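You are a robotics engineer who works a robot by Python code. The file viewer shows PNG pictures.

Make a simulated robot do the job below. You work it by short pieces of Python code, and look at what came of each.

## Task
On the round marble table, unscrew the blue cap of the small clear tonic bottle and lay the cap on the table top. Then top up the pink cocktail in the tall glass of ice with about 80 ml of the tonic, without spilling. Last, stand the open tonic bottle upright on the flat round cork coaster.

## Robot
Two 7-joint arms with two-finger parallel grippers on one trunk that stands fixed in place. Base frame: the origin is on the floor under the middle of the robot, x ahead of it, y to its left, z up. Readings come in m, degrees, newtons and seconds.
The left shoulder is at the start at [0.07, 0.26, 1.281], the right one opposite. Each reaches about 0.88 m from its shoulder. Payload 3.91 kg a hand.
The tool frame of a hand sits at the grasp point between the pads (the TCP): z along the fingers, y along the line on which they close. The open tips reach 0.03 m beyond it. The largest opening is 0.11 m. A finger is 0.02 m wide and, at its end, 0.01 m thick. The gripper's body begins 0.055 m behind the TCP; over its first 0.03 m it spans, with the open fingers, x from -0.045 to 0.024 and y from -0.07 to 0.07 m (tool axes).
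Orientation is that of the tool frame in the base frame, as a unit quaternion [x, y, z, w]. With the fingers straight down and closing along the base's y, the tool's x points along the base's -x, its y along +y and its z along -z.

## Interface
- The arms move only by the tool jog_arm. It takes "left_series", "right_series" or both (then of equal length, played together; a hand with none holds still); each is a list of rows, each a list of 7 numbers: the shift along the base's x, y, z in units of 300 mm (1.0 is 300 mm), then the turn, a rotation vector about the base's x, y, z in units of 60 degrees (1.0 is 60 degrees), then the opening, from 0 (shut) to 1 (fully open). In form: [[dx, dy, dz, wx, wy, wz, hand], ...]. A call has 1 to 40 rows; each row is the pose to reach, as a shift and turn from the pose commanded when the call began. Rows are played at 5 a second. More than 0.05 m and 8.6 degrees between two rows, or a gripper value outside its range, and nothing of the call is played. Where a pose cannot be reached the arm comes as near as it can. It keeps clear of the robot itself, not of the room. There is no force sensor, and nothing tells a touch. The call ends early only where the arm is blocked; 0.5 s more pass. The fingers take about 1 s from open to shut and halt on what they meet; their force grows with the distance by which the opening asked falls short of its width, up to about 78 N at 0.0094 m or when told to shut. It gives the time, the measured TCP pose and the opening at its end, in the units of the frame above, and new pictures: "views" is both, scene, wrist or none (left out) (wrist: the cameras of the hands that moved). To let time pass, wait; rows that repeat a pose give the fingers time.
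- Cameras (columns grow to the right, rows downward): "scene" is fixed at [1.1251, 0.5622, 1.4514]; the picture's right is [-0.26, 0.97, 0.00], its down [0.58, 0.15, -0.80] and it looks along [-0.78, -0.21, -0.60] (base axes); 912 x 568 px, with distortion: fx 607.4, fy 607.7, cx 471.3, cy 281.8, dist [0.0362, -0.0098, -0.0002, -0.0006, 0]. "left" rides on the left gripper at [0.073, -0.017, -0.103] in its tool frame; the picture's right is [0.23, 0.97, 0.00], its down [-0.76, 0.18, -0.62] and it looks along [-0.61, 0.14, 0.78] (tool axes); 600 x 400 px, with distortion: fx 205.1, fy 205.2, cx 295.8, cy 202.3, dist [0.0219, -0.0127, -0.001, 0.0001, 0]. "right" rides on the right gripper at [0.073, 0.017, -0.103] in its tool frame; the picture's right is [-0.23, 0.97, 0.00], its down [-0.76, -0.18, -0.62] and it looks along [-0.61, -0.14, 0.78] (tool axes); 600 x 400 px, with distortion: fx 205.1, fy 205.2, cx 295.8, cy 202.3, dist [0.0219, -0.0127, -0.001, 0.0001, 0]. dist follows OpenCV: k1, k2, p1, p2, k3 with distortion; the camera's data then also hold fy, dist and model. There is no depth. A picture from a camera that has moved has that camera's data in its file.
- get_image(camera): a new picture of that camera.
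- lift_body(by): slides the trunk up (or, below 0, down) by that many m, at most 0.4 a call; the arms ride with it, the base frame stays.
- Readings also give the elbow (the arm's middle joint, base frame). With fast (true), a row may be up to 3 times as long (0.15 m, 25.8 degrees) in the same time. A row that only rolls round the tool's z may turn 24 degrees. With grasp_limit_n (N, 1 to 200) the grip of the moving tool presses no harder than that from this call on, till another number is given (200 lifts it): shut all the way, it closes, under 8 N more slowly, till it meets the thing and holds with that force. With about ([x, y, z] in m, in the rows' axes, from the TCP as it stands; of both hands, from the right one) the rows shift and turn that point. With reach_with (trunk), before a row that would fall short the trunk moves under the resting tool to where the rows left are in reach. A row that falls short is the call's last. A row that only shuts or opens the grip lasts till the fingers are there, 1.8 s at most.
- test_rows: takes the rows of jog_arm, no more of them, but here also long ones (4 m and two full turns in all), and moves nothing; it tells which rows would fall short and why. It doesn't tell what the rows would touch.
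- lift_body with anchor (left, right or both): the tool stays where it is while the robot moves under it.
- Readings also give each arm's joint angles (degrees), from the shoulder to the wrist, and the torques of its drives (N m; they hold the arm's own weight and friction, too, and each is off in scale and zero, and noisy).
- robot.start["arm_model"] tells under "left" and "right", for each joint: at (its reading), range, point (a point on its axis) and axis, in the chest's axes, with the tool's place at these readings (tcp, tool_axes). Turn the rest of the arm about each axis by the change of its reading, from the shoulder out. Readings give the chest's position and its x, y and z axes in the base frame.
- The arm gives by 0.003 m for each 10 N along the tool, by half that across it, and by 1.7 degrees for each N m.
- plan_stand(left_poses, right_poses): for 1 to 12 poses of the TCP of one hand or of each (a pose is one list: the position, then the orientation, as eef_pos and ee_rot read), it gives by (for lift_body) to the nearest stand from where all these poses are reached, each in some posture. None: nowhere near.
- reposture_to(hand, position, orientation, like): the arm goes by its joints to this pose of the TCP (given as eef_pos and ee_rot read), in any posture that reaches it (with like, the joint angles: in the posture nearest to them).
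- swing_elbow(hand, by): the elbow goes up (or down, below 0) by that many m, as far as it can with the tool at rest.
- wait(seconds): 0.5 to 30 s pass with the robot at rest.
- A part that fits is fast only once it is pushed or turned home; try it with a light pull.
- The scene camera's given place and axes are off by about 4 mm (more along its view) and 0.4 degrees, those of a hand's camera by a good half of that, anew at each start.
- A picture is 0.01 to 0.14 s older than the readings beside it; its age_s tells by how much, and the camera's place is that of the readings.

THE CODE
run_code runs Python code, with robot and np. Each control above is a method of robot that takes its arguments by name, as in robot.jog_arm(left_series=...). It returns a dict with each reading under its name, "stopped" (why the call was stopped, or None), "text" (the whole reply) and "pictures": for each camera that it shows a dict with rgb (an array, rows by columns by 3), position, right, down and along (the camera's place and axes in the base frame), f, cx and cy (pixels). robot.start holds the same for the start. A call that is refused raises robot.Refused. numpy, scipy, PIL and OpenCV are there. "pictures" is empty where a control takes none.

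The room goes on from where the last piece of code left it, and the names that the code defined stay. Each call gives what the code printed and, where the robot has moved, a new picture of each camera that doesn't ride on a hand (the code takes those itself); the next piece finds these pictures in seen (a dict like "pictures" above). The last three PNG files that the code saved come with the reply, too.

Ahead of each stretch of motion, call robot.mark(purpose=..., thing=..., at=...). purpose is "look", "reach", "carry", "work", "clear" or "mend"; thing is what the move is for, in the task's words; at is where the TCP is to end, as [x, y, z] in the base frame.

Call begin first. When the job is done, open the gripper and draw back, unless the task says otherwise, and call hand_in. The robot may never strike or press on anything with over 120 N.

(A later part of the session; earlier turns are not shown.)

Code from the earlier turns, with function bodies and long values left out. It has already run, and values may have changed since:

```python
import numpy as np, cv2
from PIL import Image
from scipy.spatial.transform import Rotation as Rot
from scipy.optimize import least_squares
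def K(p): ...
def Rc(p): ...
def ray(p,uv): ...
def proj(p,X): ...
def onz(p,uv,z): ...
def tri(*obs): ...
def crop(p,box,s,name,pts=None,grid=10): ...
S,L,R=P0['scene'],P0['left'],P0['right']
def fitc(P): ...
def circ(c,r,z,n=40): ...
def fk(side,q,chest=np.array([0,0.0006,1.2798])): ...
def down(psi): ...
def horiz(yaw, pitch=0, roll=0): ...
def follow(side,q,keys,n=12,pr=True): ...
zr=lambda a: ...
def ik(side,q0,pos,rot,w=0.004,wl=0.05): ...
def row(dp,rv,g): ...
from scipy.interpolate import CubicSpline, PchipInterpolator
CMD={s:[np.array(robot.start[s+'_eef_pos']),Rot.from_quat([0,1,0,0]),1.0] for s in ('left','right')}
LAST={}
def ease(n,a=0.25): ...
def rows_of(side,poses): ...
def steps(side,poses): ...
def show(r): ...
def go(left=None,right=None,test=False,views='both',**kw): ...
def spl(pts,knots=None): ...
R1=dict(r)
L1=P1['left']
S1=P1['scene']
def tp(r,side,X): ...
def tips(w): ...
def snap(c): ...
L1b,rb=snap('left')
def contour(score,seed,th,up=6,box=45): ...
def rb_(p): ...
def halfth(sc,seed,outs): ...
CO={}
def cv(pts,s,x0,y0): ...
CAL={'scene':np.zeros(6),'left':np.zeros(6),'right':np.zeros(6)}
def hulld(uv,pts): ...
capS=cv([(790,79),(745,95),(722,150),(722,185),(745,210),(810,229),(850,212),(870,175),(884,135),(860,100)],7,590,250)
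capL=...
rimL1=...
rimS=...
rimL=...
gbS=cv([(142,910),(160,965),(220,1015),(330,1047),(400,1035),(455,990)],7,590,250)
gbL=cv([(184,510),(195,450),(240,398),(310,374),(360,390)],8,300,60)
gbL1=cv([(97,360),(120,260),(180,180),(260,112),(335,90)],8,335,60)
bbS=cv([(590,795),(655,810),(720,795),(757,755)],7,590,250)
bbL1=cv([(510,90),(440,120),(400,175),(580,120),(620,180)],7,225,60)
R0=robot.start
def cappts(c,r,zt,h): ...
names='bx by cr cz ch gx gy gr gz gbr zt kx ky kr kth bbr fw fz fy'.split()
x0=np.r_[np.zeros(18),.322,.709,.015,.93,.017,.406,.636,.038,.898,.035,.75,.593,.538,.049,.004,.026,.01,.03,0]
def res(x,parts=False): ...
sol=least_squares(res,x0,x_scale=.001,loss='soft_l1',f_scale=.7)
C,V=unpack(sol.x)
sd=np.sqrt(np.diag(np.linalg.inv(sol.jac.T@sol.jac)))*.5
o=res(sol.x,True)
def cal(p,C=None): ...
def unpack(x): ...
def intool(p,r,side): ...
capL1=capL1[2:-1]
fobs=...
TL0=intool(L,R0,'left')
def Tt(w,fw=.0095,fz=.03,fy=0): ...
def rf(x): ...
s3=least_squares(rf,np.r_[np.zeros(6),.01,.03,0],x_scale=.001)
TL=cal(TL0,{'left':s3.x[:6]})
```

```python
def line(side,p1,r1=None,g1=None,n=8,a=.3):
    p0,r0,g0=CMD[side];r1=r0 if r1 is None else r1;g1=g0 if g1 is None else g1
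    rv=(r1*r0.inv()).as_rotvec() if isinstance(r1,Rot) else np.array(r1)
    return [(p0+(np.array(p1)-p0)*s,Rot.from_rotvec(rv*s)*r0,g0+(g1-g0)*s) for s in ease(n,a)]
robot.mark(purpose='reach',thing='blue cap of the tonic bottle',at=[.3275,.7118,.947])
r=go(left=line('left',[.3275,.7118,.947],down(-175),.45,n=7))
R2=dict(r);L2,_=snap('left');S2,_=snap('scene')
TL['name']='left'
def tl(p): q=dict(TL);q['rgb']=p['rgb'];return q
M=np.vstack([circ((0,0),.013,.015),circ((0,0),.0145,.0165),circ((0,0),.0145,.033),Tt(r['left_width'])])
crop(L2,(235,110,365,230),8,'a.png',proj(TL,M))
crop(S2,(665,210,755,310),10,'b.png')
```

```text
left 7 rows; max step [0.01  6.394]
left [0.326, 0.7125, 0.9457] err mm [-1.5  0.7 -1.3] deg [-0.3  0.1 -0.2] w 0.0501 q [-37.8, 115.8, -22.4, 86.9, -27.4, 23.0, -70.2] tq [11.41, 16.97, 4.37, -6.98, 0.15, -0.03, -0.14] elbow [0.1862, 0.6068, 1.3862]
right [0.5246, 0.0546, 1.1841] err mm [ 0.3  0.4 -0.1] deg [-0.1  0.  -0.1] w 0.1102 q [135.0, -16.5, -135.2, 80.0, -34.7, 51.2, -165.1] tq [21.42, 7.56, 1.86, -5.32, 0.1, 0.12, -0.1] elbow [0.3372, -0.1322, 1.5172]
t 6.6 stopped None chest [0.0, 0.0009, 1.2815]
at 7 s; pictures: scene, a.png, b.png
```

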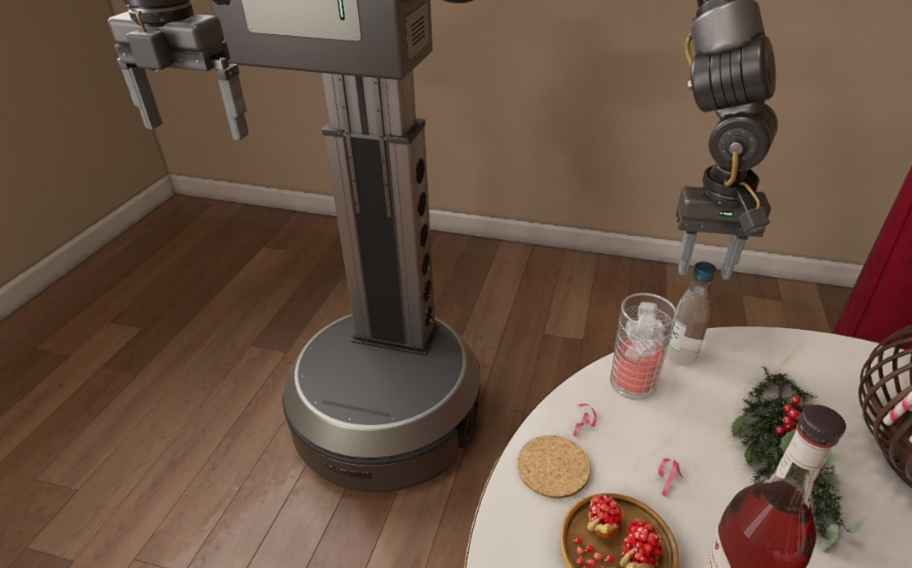

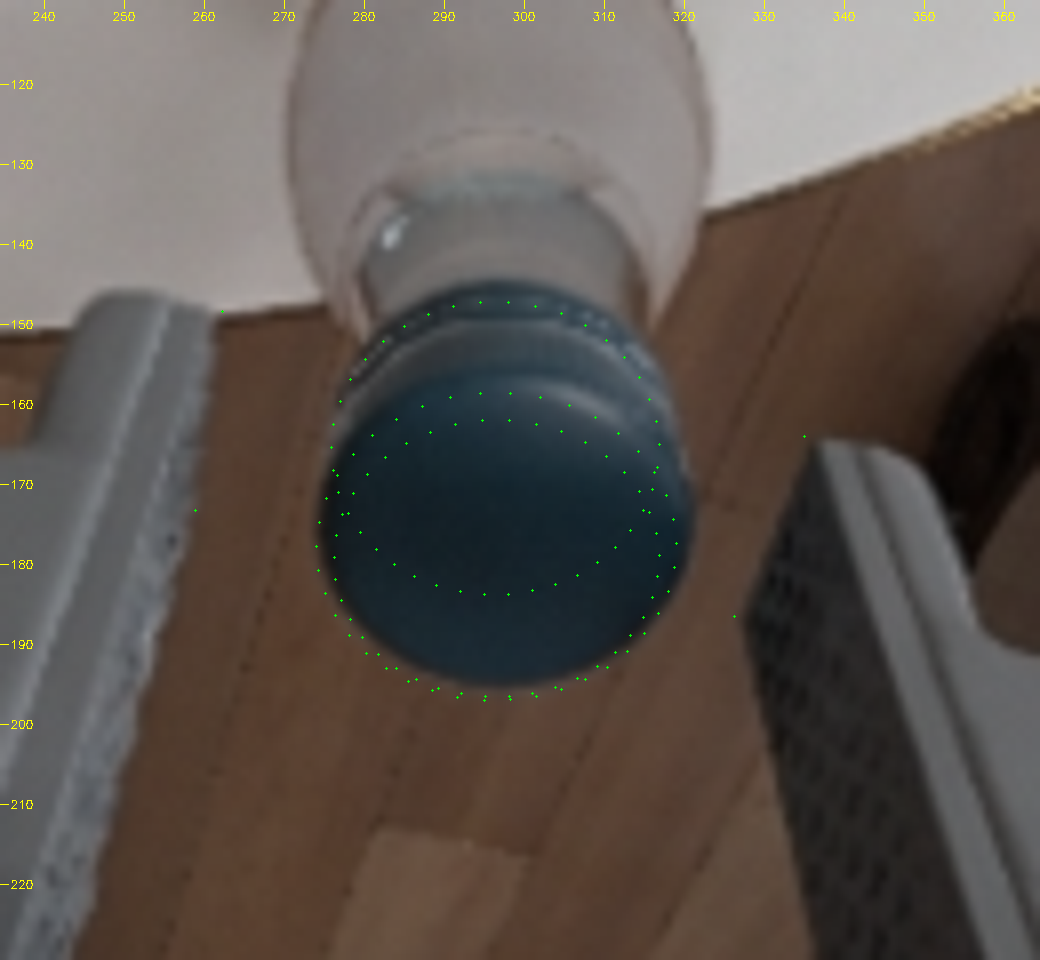

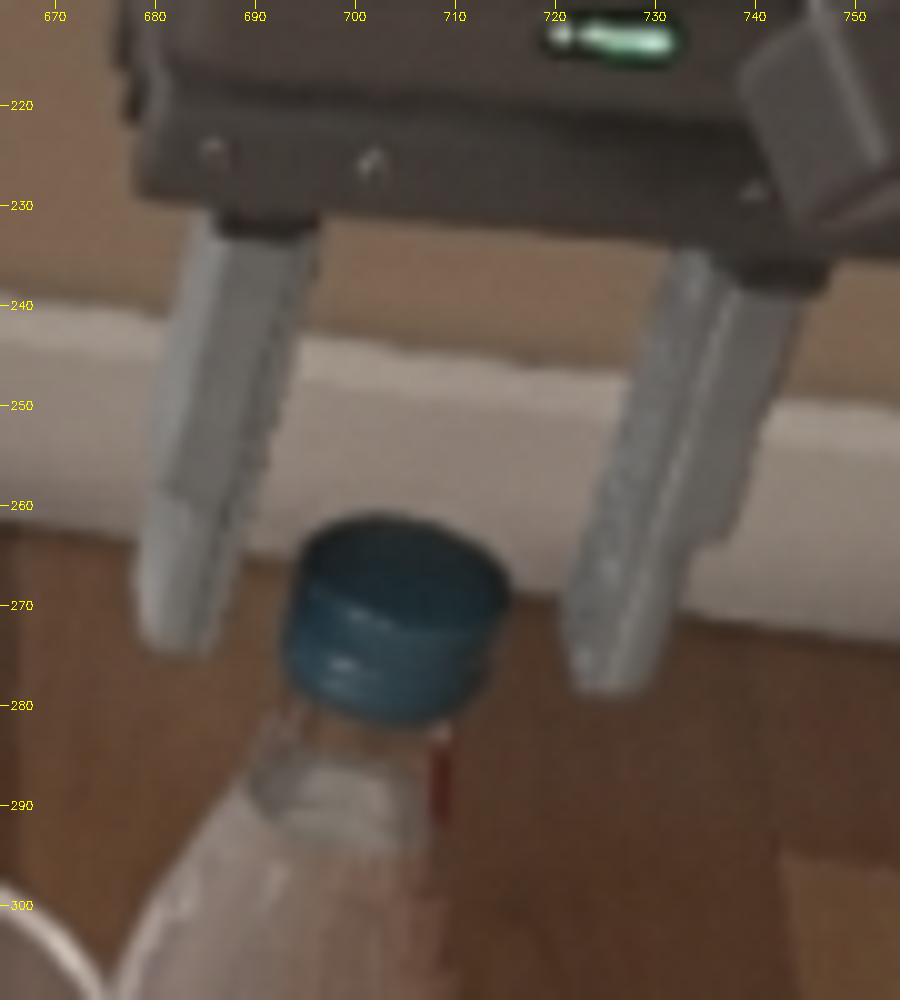

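```python
pc=CMD['left'][0]+[0.0002,-0.0005,-.0025];rc=CMD['left'][1]
r=go(left=[(pc,rc,.38),(pc,rc,.30),(pc,rc,.2),(pc,rc,0)])
R3=dict(r);L3,_=snap('left');S3,_=snap('scene')
M=np.vstack([circ((0,0),.0135,.016),circ((0,0),.015,.0175),circ((0,0),.015,.034),Tt(r['left_width'])])
crop(L3,(235,110,365,230),8,'a.png',proj(TL,M))
crop(S3,(655,230,745,375),7,'b.png')
```

```text
left 4 rows; max step [0.003 0.   ]
left [0.3268, 0.712, 0.9447] err mm [-0.9  0.7  0.2] deg [-0.3  0.1 -0.2] w 0.0292 q [-38.3, 115.7, -22.0, 86.7, -27.4, 23.0, -70.2] tq [10.88, 16.47, 3.98, -6.67, -0.11, 0.04, -0.15] elbow [0.1874, 0.6043, 1.3839]
right [0.5244, 0.0546, 1.1841] err mm [ 0.1  0.4 -0.1] deg [-0.1  0.  -0.1] w 0.1102 q [135.0, -16.5, -135.2, 80.0, -34.7, 51.2, -165.1] tq [21.6, 7.9, 2.01, -5.21, 0.07, 0.09, -0.07] elbow [0.3372, -0.1322, 1.5172]
t 8.6 stopped None chest [-0.0002, 0.0009, 1.2815]
at 9 s; pictures: scene, a.png, b.png
```

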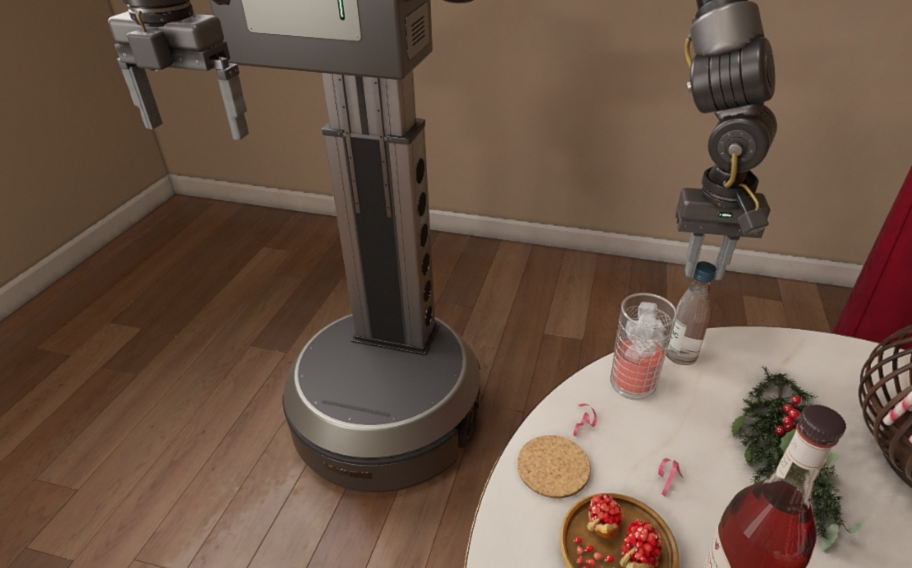

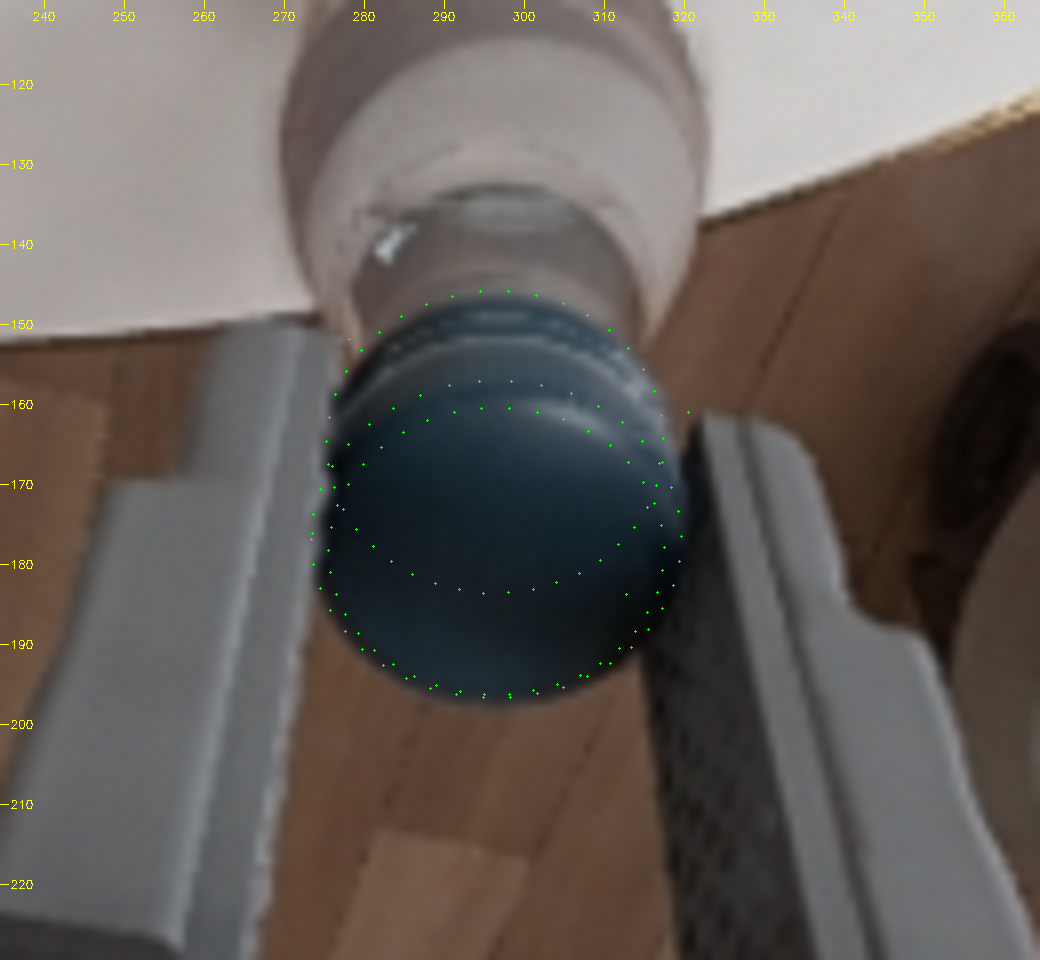

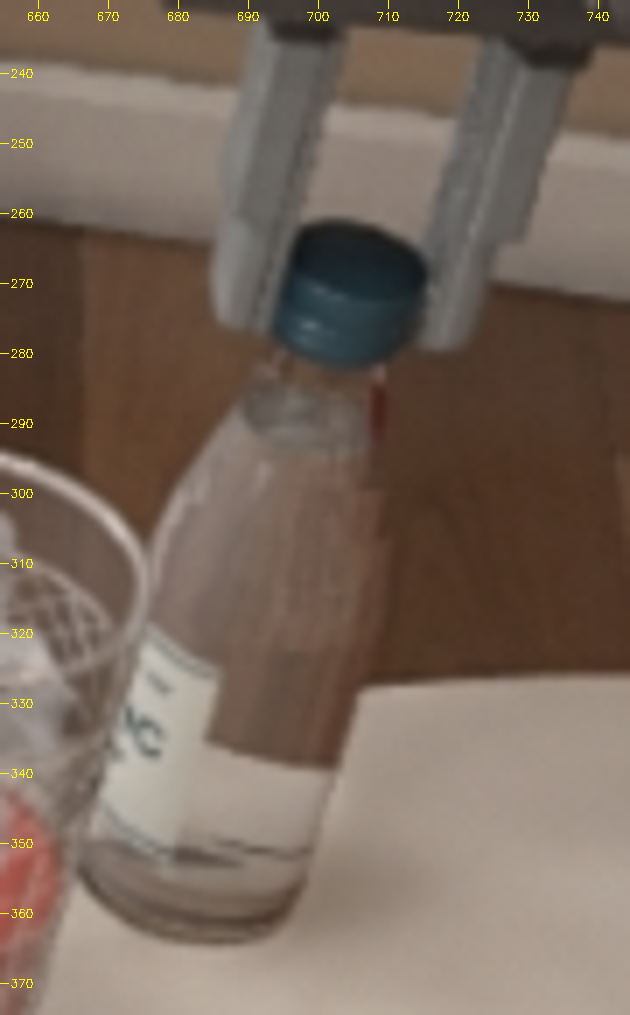

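```python
H=np.array([0.44,0.28,0.86]);YR=80
dR=np.array([np.cos(np.radians(YR)),np.sin(np.radians(YR)),0])
n=27
pl=CMD['left'][0]
f=spl([pl,[.323,.705,.975],[.305,.63,1.025],[.33,.48,1.055],H+[0,0,.195]],[0,.1,.3,.6,1])
ss=ease(n,.25)
PL=[(f(s),down(-175-125*np.clip((s-.05)/.95,0,1)),0) for s in ss]
pr,rr,_=CMD['right'];rv=(horiz(YR)*rr.inv()).as_rotvec();print(np.degrees(np.linalg.norm(rv)))
fr=spl([pr,[.49,.07,1.04],[.415,.13,.905],H-0.10*dR+[0,0,.027]],[0,.4,.82,1])
PR=[(fr(s),Rot.from_rotvec(rv*s)*rr,1-.15*s) for s in ss]
go(left=PL,right=PR,test=True)
print(min(np.linalg.norm(p[0][:2]-[.4106,.637]) for p in PL)-.038-.027)
def sim(side,q,P,every=3):
    for i,(p,r_,g) in enumerate(P):
        q,e,ea=ik(side,q,p,r_)
        if i%every==0 or i==len(P)-1: print(i,np.round(p,3),np.round(q),np.round(fk(side,q)[2][3],2),round(e,1))
    return q
sim('left',np.array(LAST['left_joint angles']),PL);sim('right',np.array(LAST['right_joint angles']),PR)
```

```text
125.93195832035032
left 27 rows; max step [0.026 5.955]
right 27 rows; max step [0.021 5.7  ]
every row is in reach
0.039548121975503225
0 [0.328 0.711 0.946] [-38. 116. -22.  87. -28.  23. -70.] [0.19 0.61 1.39] 0.0
3 [0.324 0.707 0.969] [-32. 118. -27.  90. -28.  24. -73.] [0.18 0.6  1.41] 0.0
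6 [0.312 0.673 1.005] [-24. 125. -35. 101. -25.  21. -85.] [0.17 0.58 1.45] 0.0
9 [0.306 0.612 1.031] [-20. 131. -36. 114. -24.  16. -95.] [0.17 0.56 1.49] 0.0
12 [0.316 0.544 1.048] [ -20.  135.  -28.  125.  -25.   11. -103.] [0.18 0.54 1.51] 0.0
15 [0.332 0.473 1.055] [ -24.  139.  -16.  133.  -28.    7. -108.] [0.21 0.52 1.52] 0.0
18 [0.358 0.406 1.055] [ -32.  142.    0.  135.  -31.    5. -112.] [0.26 0.49 1.52] 0.0
21 [0.398 0.339 1.055] [ -41.  147.   18.  133.  -36.    7. -118.] [0.3  0.46 1.5 ] 0.0
24 [0.432 0.29  1.055] [ -50.  147.   36.  127.  -48.   10. -125.] [0.34 0.45 1.47] 0.0
26 [0.44  0.28  1.055] [ -53.  147.   41.  125.  -52.   10. -128.] [0.35 0.45 1.46] 0.0
0 [0.524 0.054 1.182] [ 135.  -16. -134.   80.  -36.   51. -165.] [ 0.34 -0.14  1.52] 0.0
3 [0.52  0.055 1.155] [ 128.  -11. -130.   82.  -36.   47. -161.] [ 0.37 -0.17  1.49] 0.0
6 [0.51  0.059 1.108] [ 118.   -3. -125.   85.  -33.   40. -152.] [ 0.41 -0.22  1.44] 0.0
9 [0.497 0.066 1.06 ] [ 107.    5. -120.   89.  -28.   32. -144.] [ 0.44 -0.27  1.38] 0.0
12 [0.477 0.076 1.012] [  95.   11. -117.   93.  -20.   24. -139.] [ 0.45 -0.31  1.3 ] 0.0
15 [0.446 0.093 0.961] [  81.   15. -114.   96.  -10.   14. -137.] [ 0.44 -0.33  1.21] 0.0
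18 [0.42  0.116 0.919] [  66.   16. -112.   94.    1.    9. -137.] [ 0.41 -0.34  1.12] 0.0
21 [0.416 0.145 0.897] [  54.   14. -107.   88.   11.    9. -135.] [ 0.37 -0.32  1.05] 0.0
24 [0.421 0.175 0.888] [  45.    9. -103.   81.   18.   11. -133.] [ 0.33 -0.29  1.01] 0.0
26 [0.423 0.182 0.887] [  44.    8. -102.   80.   19.   11. -132.] [ 0.33 -0.28  1.  ] 0.0
at 9 s; pictures: scene
```

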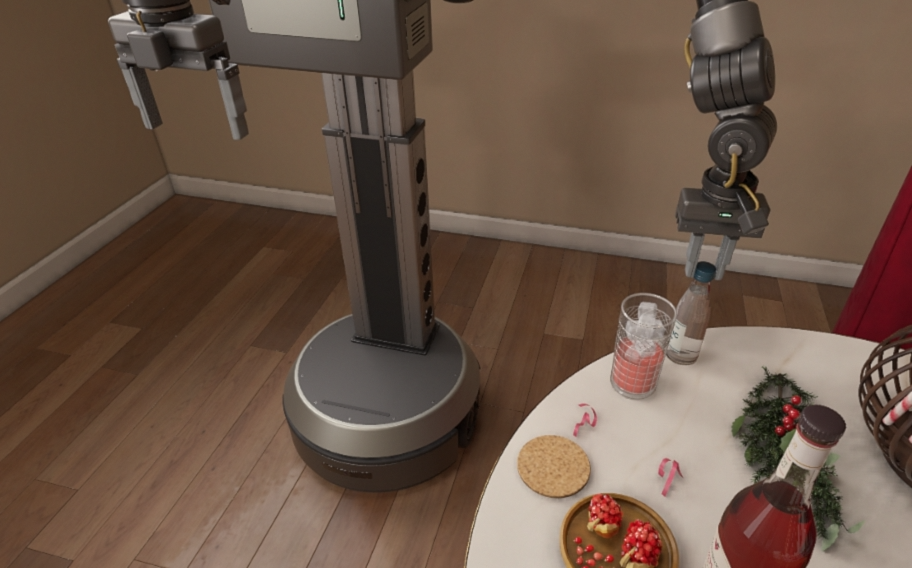

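```python
robot.mark(purpose='carry',thing='tonic bottle, to the right hand that will hold it',at=list(H+[0,0,.195]))
r=go(left=PL,right=PR)
R4=dict(r);L4,_=snap('left');S4,_=snap('scene');Rr4,_=snap('right')
u=proj(cal(S4),H+[0,0,.09])[0].astype(int)
crop(S4,(u[0]-60,u[1]-75,u[0]+50,u[1]+60),8,'a.png')
crop(L4,(235,70,365,230),6,'b.png',proj(TL,M))
Image.fromarray(Rr4['rgb']).resize((1200,800),Image.LANCZOS).save('c.png')
```

```text
left 27 rows; max step [0.026 5.955]
right 27 rows; max step [0.021 5.7  ]
left [0.4392, 0.2797, 1.0553] err mm [-0.8 -0.3  0.3] deg [ 0.1 -0.1  0. ] w 0.0292 q [-53.7, 146.5, 41.4, 125.7, -52.3, 9.8, -127.4] tq [21.81, 3.38, 8.0, -4.79, 0.09, -0.06, -0.13] elbow [0.3487, 0.4527, 1.4577]
right [0.422, 0.1834, 0.8874] err mm [-0.6  1.9  0.4] deg [0.2 0.  0.1] w 0.094 q [44.2, 7.9, -103.2, 79.2, 20.9, 11.2, -131.3] tq [18.15, -4.52, 6.23, 5.17, 1.68, 0.8, -0.06] elbow [0.3294, -0.2839, 1.0029]
t 14.6 stopped None chest [0.0003, 0.001, 1.2819]
at 15 s; pictures: scene, a.png, b.png, c.png
```

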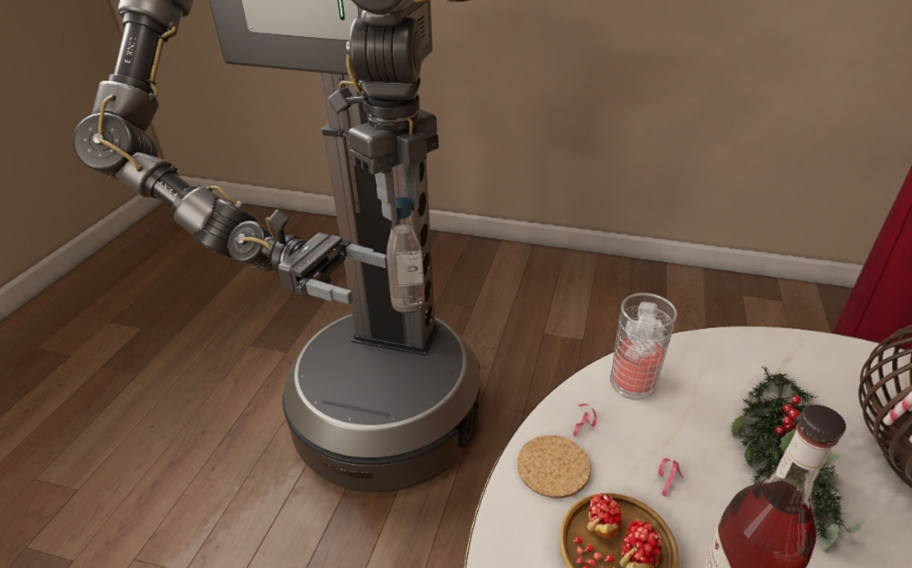

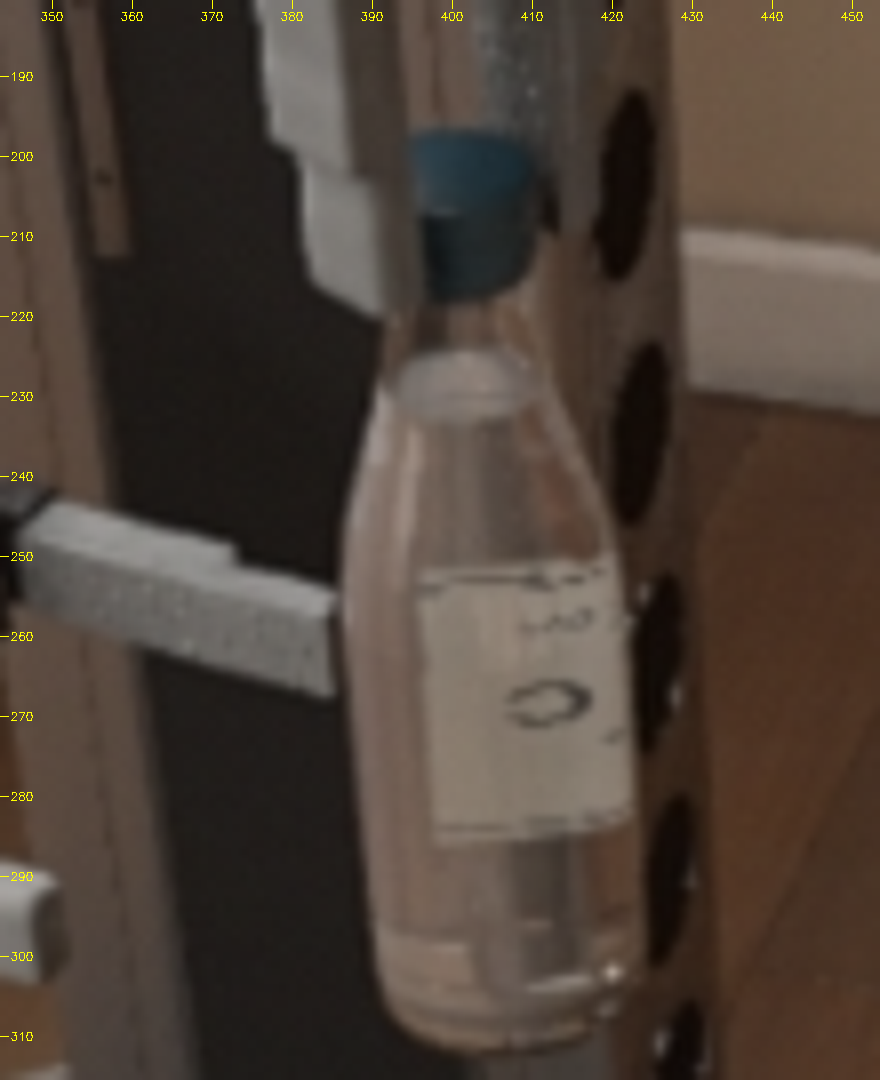

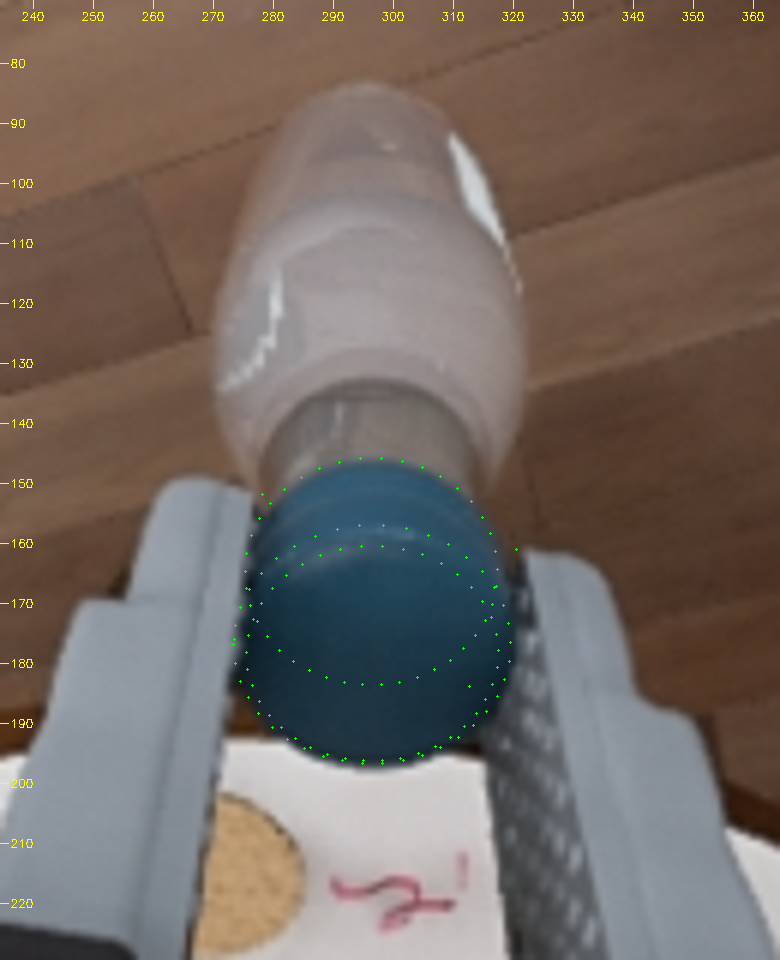

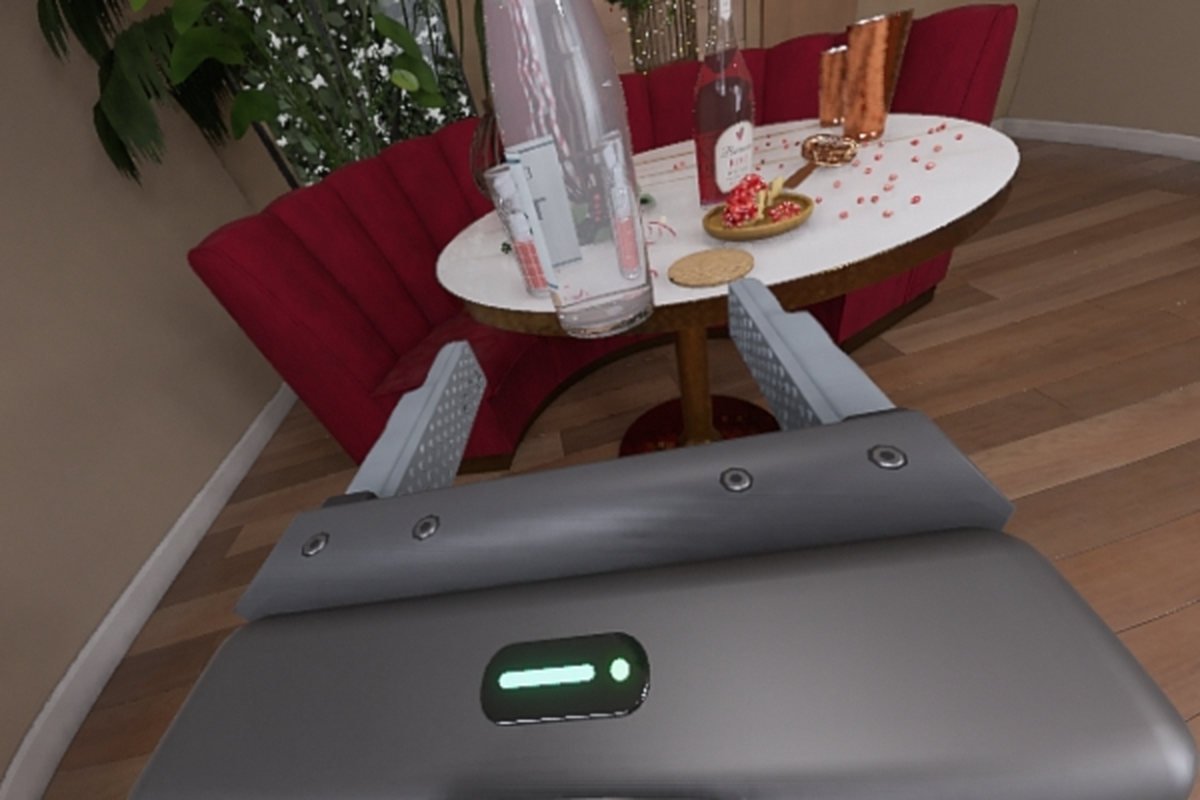

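```python
def bright(p,g=0.6):
    q=dict(p);q['rgb']=(255*(p['rgb']/255.)**g).astype(np.uint8);return q
crop(Rr4,(225,0,345,180),6,'a.png')
im1=crop(Rr4,(205,160,255,220),10,'c.png');im2=crop(Rr4,(350,130,400,190),10,'c.png')
Image.fromarray(np.hstack([im1,im2])).save('c.png')
crop(bright(S4),(375,190,440,320),9,'b.png')
```

```text
at 15 s; pictures: a.png, c.png, b.png
```

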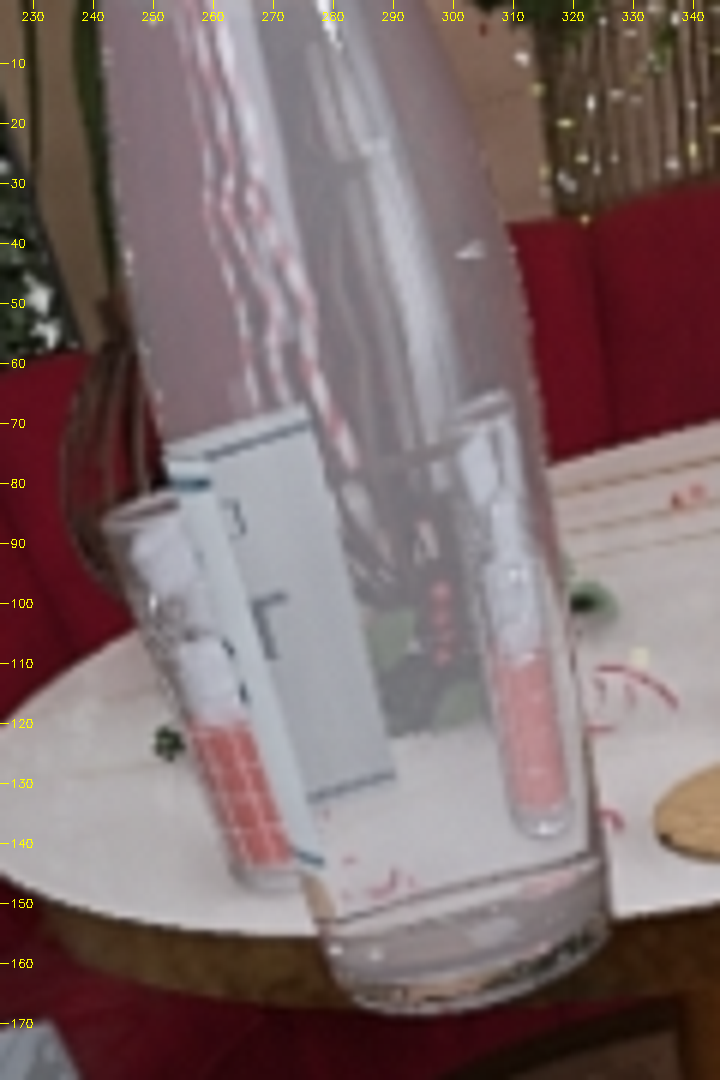

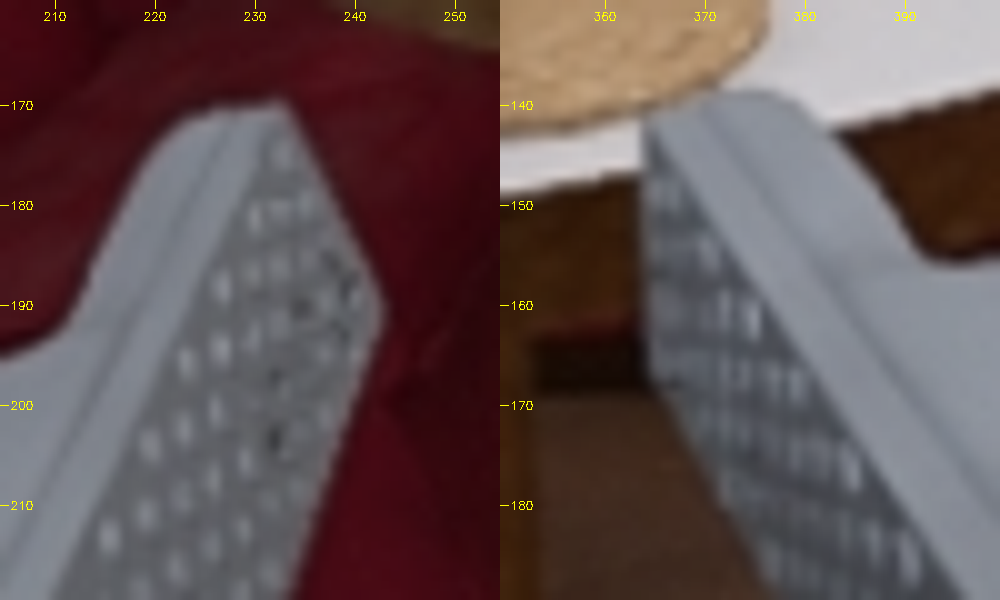

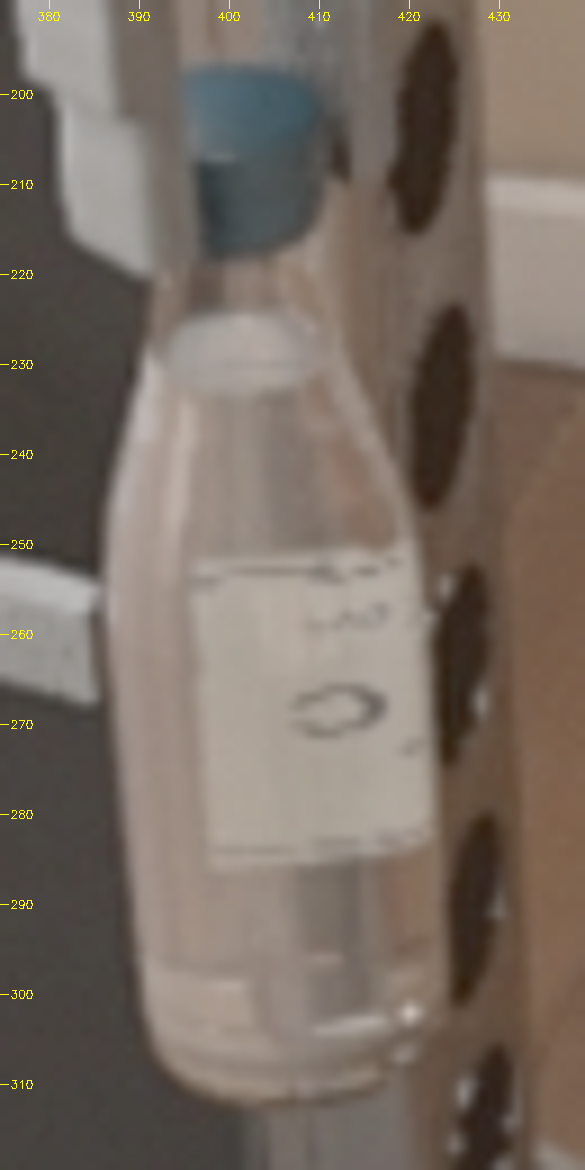

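```python
TR0=dict(Rr4);TR0.update(position=np.array([.073,.017,-.103]),right=TL0['right']*[-1,1,1],down=TL0['down']*[1,-1,1],along=TL0['along']*[1,-1,1])
print(intool(Rr4,R4,'right')['position'],intool(Rr4,R4,'right')['right'],intool(Rr4,R4,'right')['along'],TR0['along'])
fobsR=[(.094,[(233,169.7),(243,190.5),(364,141),(364.5,166.5)])]
def rf(x):
    q=cal(TR0,{'right':x[:6]})
    return np.r_[np.concatenate([(proj(q,Tt(w,.0098,.0297,.0005))-uv).ravel() for w,uv in fobsR]),.4*x[:6]/[.0025,.0025,.005,.0045,.0045,.0045]]
s3=least_squares(rf,np.zeros(6),x_scale=.001);print(np.round(s3.x*1e3,1),np.round(s3.fun,1))
TR=cal(TR0,{'right':s3.x});print(TR['position'])
def world(T,r,side,rgb=None):
    Rt=Rot.from_quat(r[side+'_ee_rot']);q=dict(T);q['position']=np.array(r[side+'_eef_pos'])+Rt.apply(T['position']);q['right'],q['down'],q['along']=Rt.apply(Rc(T))
    if rgb is not None:q['rgb']=rgb['rgb']
    return q
WR4=world(TR,R4,'right',Rr4);CS4=cal(S4)
eR=cv([(102,20),(106,100),(115,190),(128,270),(146,360),(166,450),(305,885),(320,940),(337,985),(430,10),(462,90),(490,170),(517,260),(537,360),(551,460),(567,570),(585,700),(600,810),(611,900),(605,945),(560,980),(490,1005),(420,1016),(365,1010)],6,225,0)
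eS=cv([(155,285),(146,340),(133,410),(115,480),(104,545),(104,620),(112,720),(126,850),(139,970),(148,1040),(200,1090),(280,1105),(360,1097),(436,800),(426,620),(414,520),(395,455),(365,395),(338,340),(322,270)],9,375,190)
eL=cv([(365,82),(310,100),(262,170),(232,260),(215,360),(222,440),(420,97),(485,180),(520,290),(528,370),(515,450)],6,235,70)
WL4=world(TL,R4,'left',L4)
zk=np.array([.0,.008,.085,.10,.115,.13,.145,.165]);zz=np.linspace(0,.166,167)
def prof(x): return PchipInterpolator(zk,[x[0]-.004,x[0],x[0],*x[1:6]])(zz)
def sil(p,e,base,ax,rr):
    out=[]
    for uv in e:
        o,d=ray(p,uv);A=base+zz[:,None]*ax;t=((A-o)@ax)/(d@ax)
        if abs(d@ax)<.25:
            zf=np.linspace(0,.166,3000);A=base+zf[:,None]*ax;t=((A-o)@ax)/(d@ax);dd=np.linalg.norm(o+t[:,None]*d-A,axis=1)-np.interp(zf,zz,rr)
        else: dd=np.linalg.norm(o+t[:,None]*d-A,axis=1)-rr
        out.append(dd.min())
    return np.array(out)
def rb2(x):
    base=x[:3];top=np.array(R4['left_eef_pos'])-[0,0,.025];ax=(top-base)/np.linalg.norm(top-base);rr=prof(x[3:9])
    s=dict(CS4);s['position']=s['position']+x[9]*s['right']+x[10]*s['down'];w=dict(WR4);w['position']=w['position']+x[11:14]
    return np.r_[sil(w,eR,base,ax,rr)/.0006,sil(s,eS,base,ax,rr)/.0008,sil(WL4,eL,base,ax,rr)/.001,x[9:11]/.0015,x[11:14]/.001,(x[8]-.0135)/.001,np.diff(x[3:9],2)/.004]
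s5=least_squares(rb2,np.r_[H,.0265,.026,.023,.02,.016,.0135,0,0,0,0,0],x_scale=.001,loss='soft_l1');print(np.round(s5.x,4),np.round(s5.fun,1))
base=s5.x[:3];rr=prof(s5.x[3:9])
Mb=np.vstack([circ(base,rr[i],base[2]+zz[i],30) for i in (0,8,40,85,100,115,130,145,165)])
crop(WR4,(225,0,345,180),6,'a.png',proj(WR4,Mb));crop(bright(CS4),(375,190,440,320),9,'b.png',proj(CS4,Mb))
o,d=ray(CS4,(401.3,228.8));t=((base-o)[:2]@d[:2])/(d[:2]@d[:2]);print('level',(o+t*d)[2]-base[2])
print('outer vol to .145',np.trapezoid(np.pi*rr[:146]**2,zz[:146])*1e6)
```

```text
[ 0.07232343  0.01654643 -0.10418535] [-0.22614046  0.97409362 -0.00145315] [-0.60671411 -0.13968415  0.78255117] [-0.60572148 -0.1427326   0.78277002]
[-1.6  1.2 -1.   0.7  0.7  0.6] [-0.1 -0.1  0.1  0.2 -0.1  0.1  0.1 -0.1 -0.3  0.2 -0.1  0.1  0.1  0.1]
[ 0.07304245  0.01537853 -0.10452981]
[ 4.389e-01  2.786e-01  8.601e-01  2.620e-02  2.480e-02  2.180e-02
  1.750e-02  1.380e-02  1.290e-02  2.000e-04 -3.000e-04 -3.000e-04
 -2.700e-03 -2.000e-04] [-0.1  0.2  0.1 -0.4 -0.6 -0.3 -1.1 -0.5  1.6 -0.9 -0.6 -0.3  0.3  0.2
  0.1  0.  -0.2 -0.6 -0.3  3.5  0.3 -2.3 -0.6  2.7 -0.5  0.7 -0.1  0.2
  0.5 -0.   0.2  0.  -0.2  1.   0.9 -1.2  0.7  0.1  0.1  1.1  1.4  0.4
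 -0.4 -0.3  0.7  0.3 -1.4 -0.6 -0.7  0.2  0.1 -0.2  0.  -0.2  0.2  0.1
 -0.2 -0.3 -2.7 -0.2 -0.6 -0.4 -0.3  0.2  0.7]
level 0.13631263120912251
outer vol to .145 267.34745444047815
at 15 s; pictures: a.png, b.png
```

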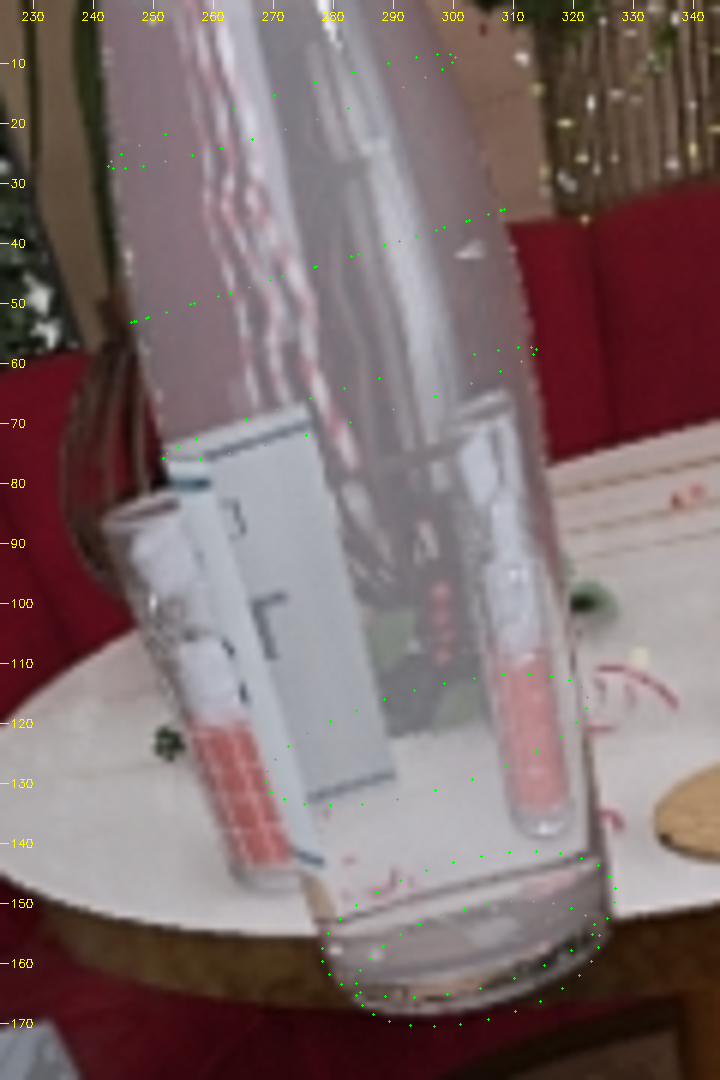

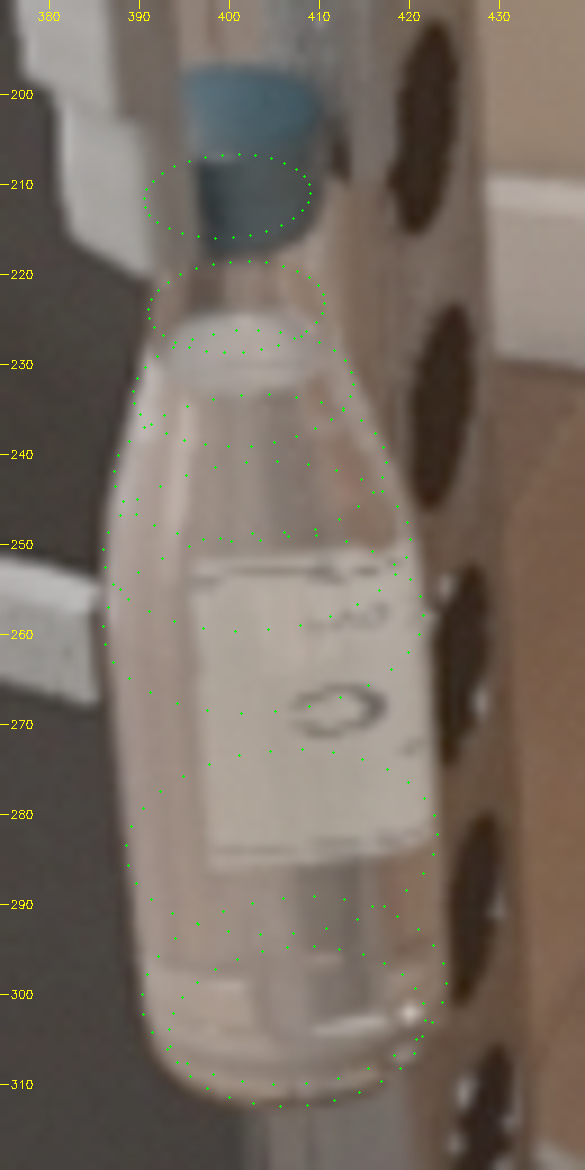

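```python
offR=np.array(R4['right_eef_pos'])-CMD['right'][0]
tR=np.array([.439,.279,.887])-np.array([-.0004,.0012,.0003])
PR=line('right',tR,None,.66,n=8);PL=line('left',CMD['left'][0],zr(-38),0,n=8)
go(left=PL,right=PR,test=True)
robot.mark(purpose='reach',thing='tonic bottle, to hold its body with the right hand',at=[.439,.279,.887])
r=go(left=PL,right=PR)
R5=dict(r);Rr5,_=snap('right');S5,_=snap('scene')
WR5=world(TR,R5,'right',Rr5)
Mt=np.vstack([np.c_[np.full(40,h),circ((0,0),.0262,0)[:,:2]] for h in(-.019,0,.03,.058)])
crop(Rr5,(200,0,400,260),4,'a.png',proj(TR,np.vstack([Mt,Tt(r['right_width'])])),20)
```

```text
left 8 rows; max step [0.    6.074]
right 8 rows; max step [0.016 0.   ]
every row is in reach
left 8 rows; max step [0.    6.074]
right 8 rows; max step [0.016 0.   ]
left [0.4398, 0.2799, 1.0548] err mm [-0.2 -0.1 -0.2] deg [-0.1 -0.1  0.1] w 0.0292 q [-53.0, 146.6, 40.4, 125.7, -51.4, 10.2, -165.5] tq [20.85, 3.55, 7.77, -5.34, 0.2, -0.1, -0.2] elbow [0.3422, 0.4504, 1.458]
right [0.4401, 0.278, 0.8859] err mm [ 0.7  0.2 -0.8] deg [ 0.1 -0.1  0.3] w 0.0727 q [43.6, -7.6, -100.5, 59.8, 17.8, 14.6, -128.6] tq [18.32, -8.11, 5.42, 5.25, 1.6, 0.64, -0.08] elbow [0.3203, -0.181, 1.0063]
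t 16.9 stopped None chest [0.0018, 0.001, 1.2802]
at 17 s; pictures: scene, a.png
```

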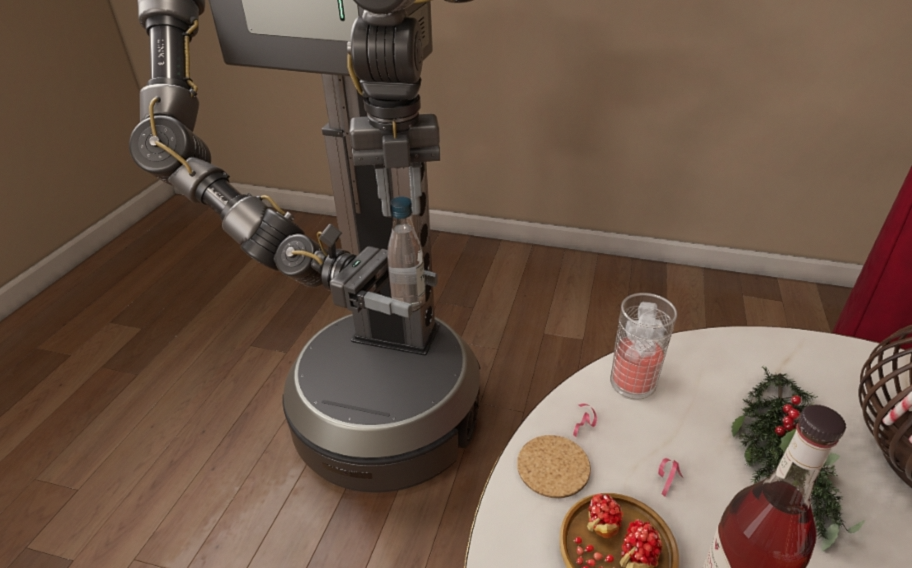

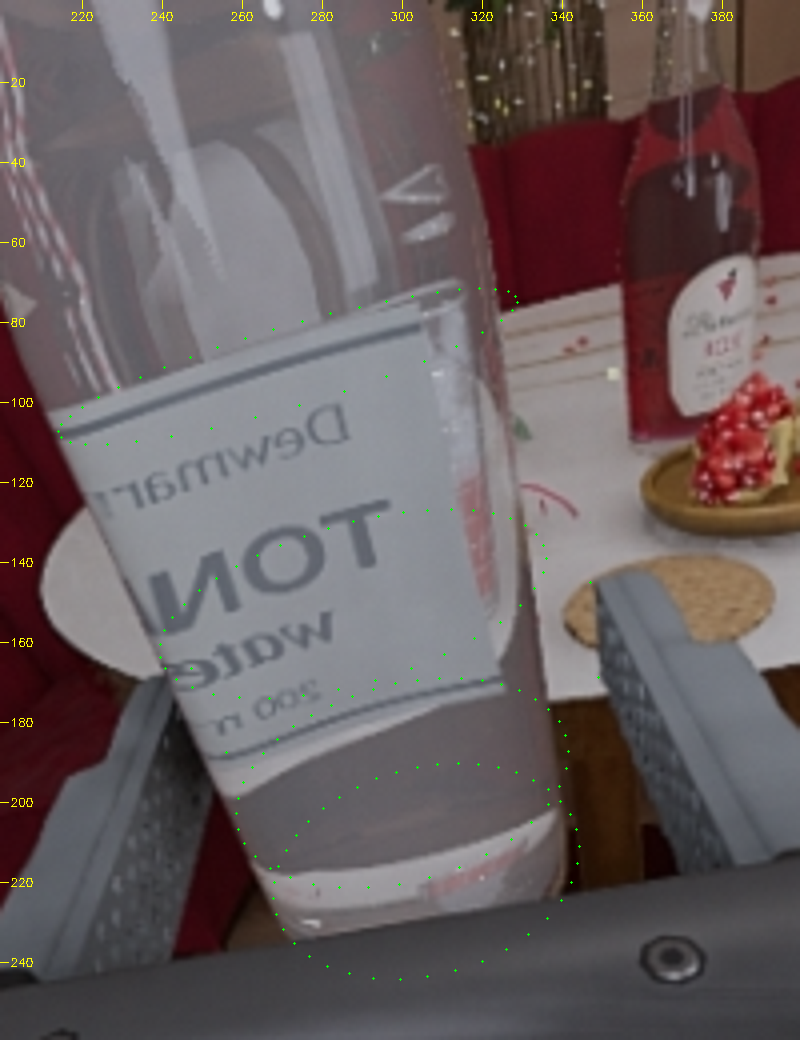

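```python
pc=CMD['right'][0]+CMD['right'][1].apply([0,-.0013,0]);rc=CMD['right'][1]
r=go(right=[(pc,rc,.57),(pc,rc,.48),(pc,rc,.38),(pc,rc,0)],grasp_limit_n=55)
R6=dict(r);Rr6,_=snap('right');S6,_=snap('scene');L6,_=snap('left')
crop(Rr6,(200,0,400,260),4,'a.png',proj(TR,np.vstack([Mt,Tt(r['right_width'])])),20)
crop(bright(S6),(355,180,450,325),7,'b.png')
crop(L6,(235,70,365,230),6,'c.png',proj(TL,M))
```

```text
right 4 rows; max step [0.001 0.   ]
left [0.4398, 0.28, 1.0548] err mm [-0.2  0.  -0.2] deg [-0.1 -0.1  0.3] w 0.0292 q [-53.0, 146.7, 40.4, 125.7, -51.4, 10.3, -165.4] tq [21.29, 4.23, 7.92, -5.36, 0.18, -0.01, -0.14] elbow [0.3422, 0.4504, 1.458]
right [0.4381, 0.2791, 0.8859] err mm [-0.   1.1 -0.8] deg [-0.   0.2  0.2] w 0.0512 q [43.6, -7.5, -100.5, 60.2, 17.9, 14.2, -128.7] tq [19.11, -8.36, 5.38, 5.39, 1.62, 0.87, -0.11] elbow [0.3203, -0.181, 1.0063]
t 18.6 stopped None chest [0.0018, 0.0009, 1.2802]
at 19 s; pictures: scene, a.png, b.png, c.png
```

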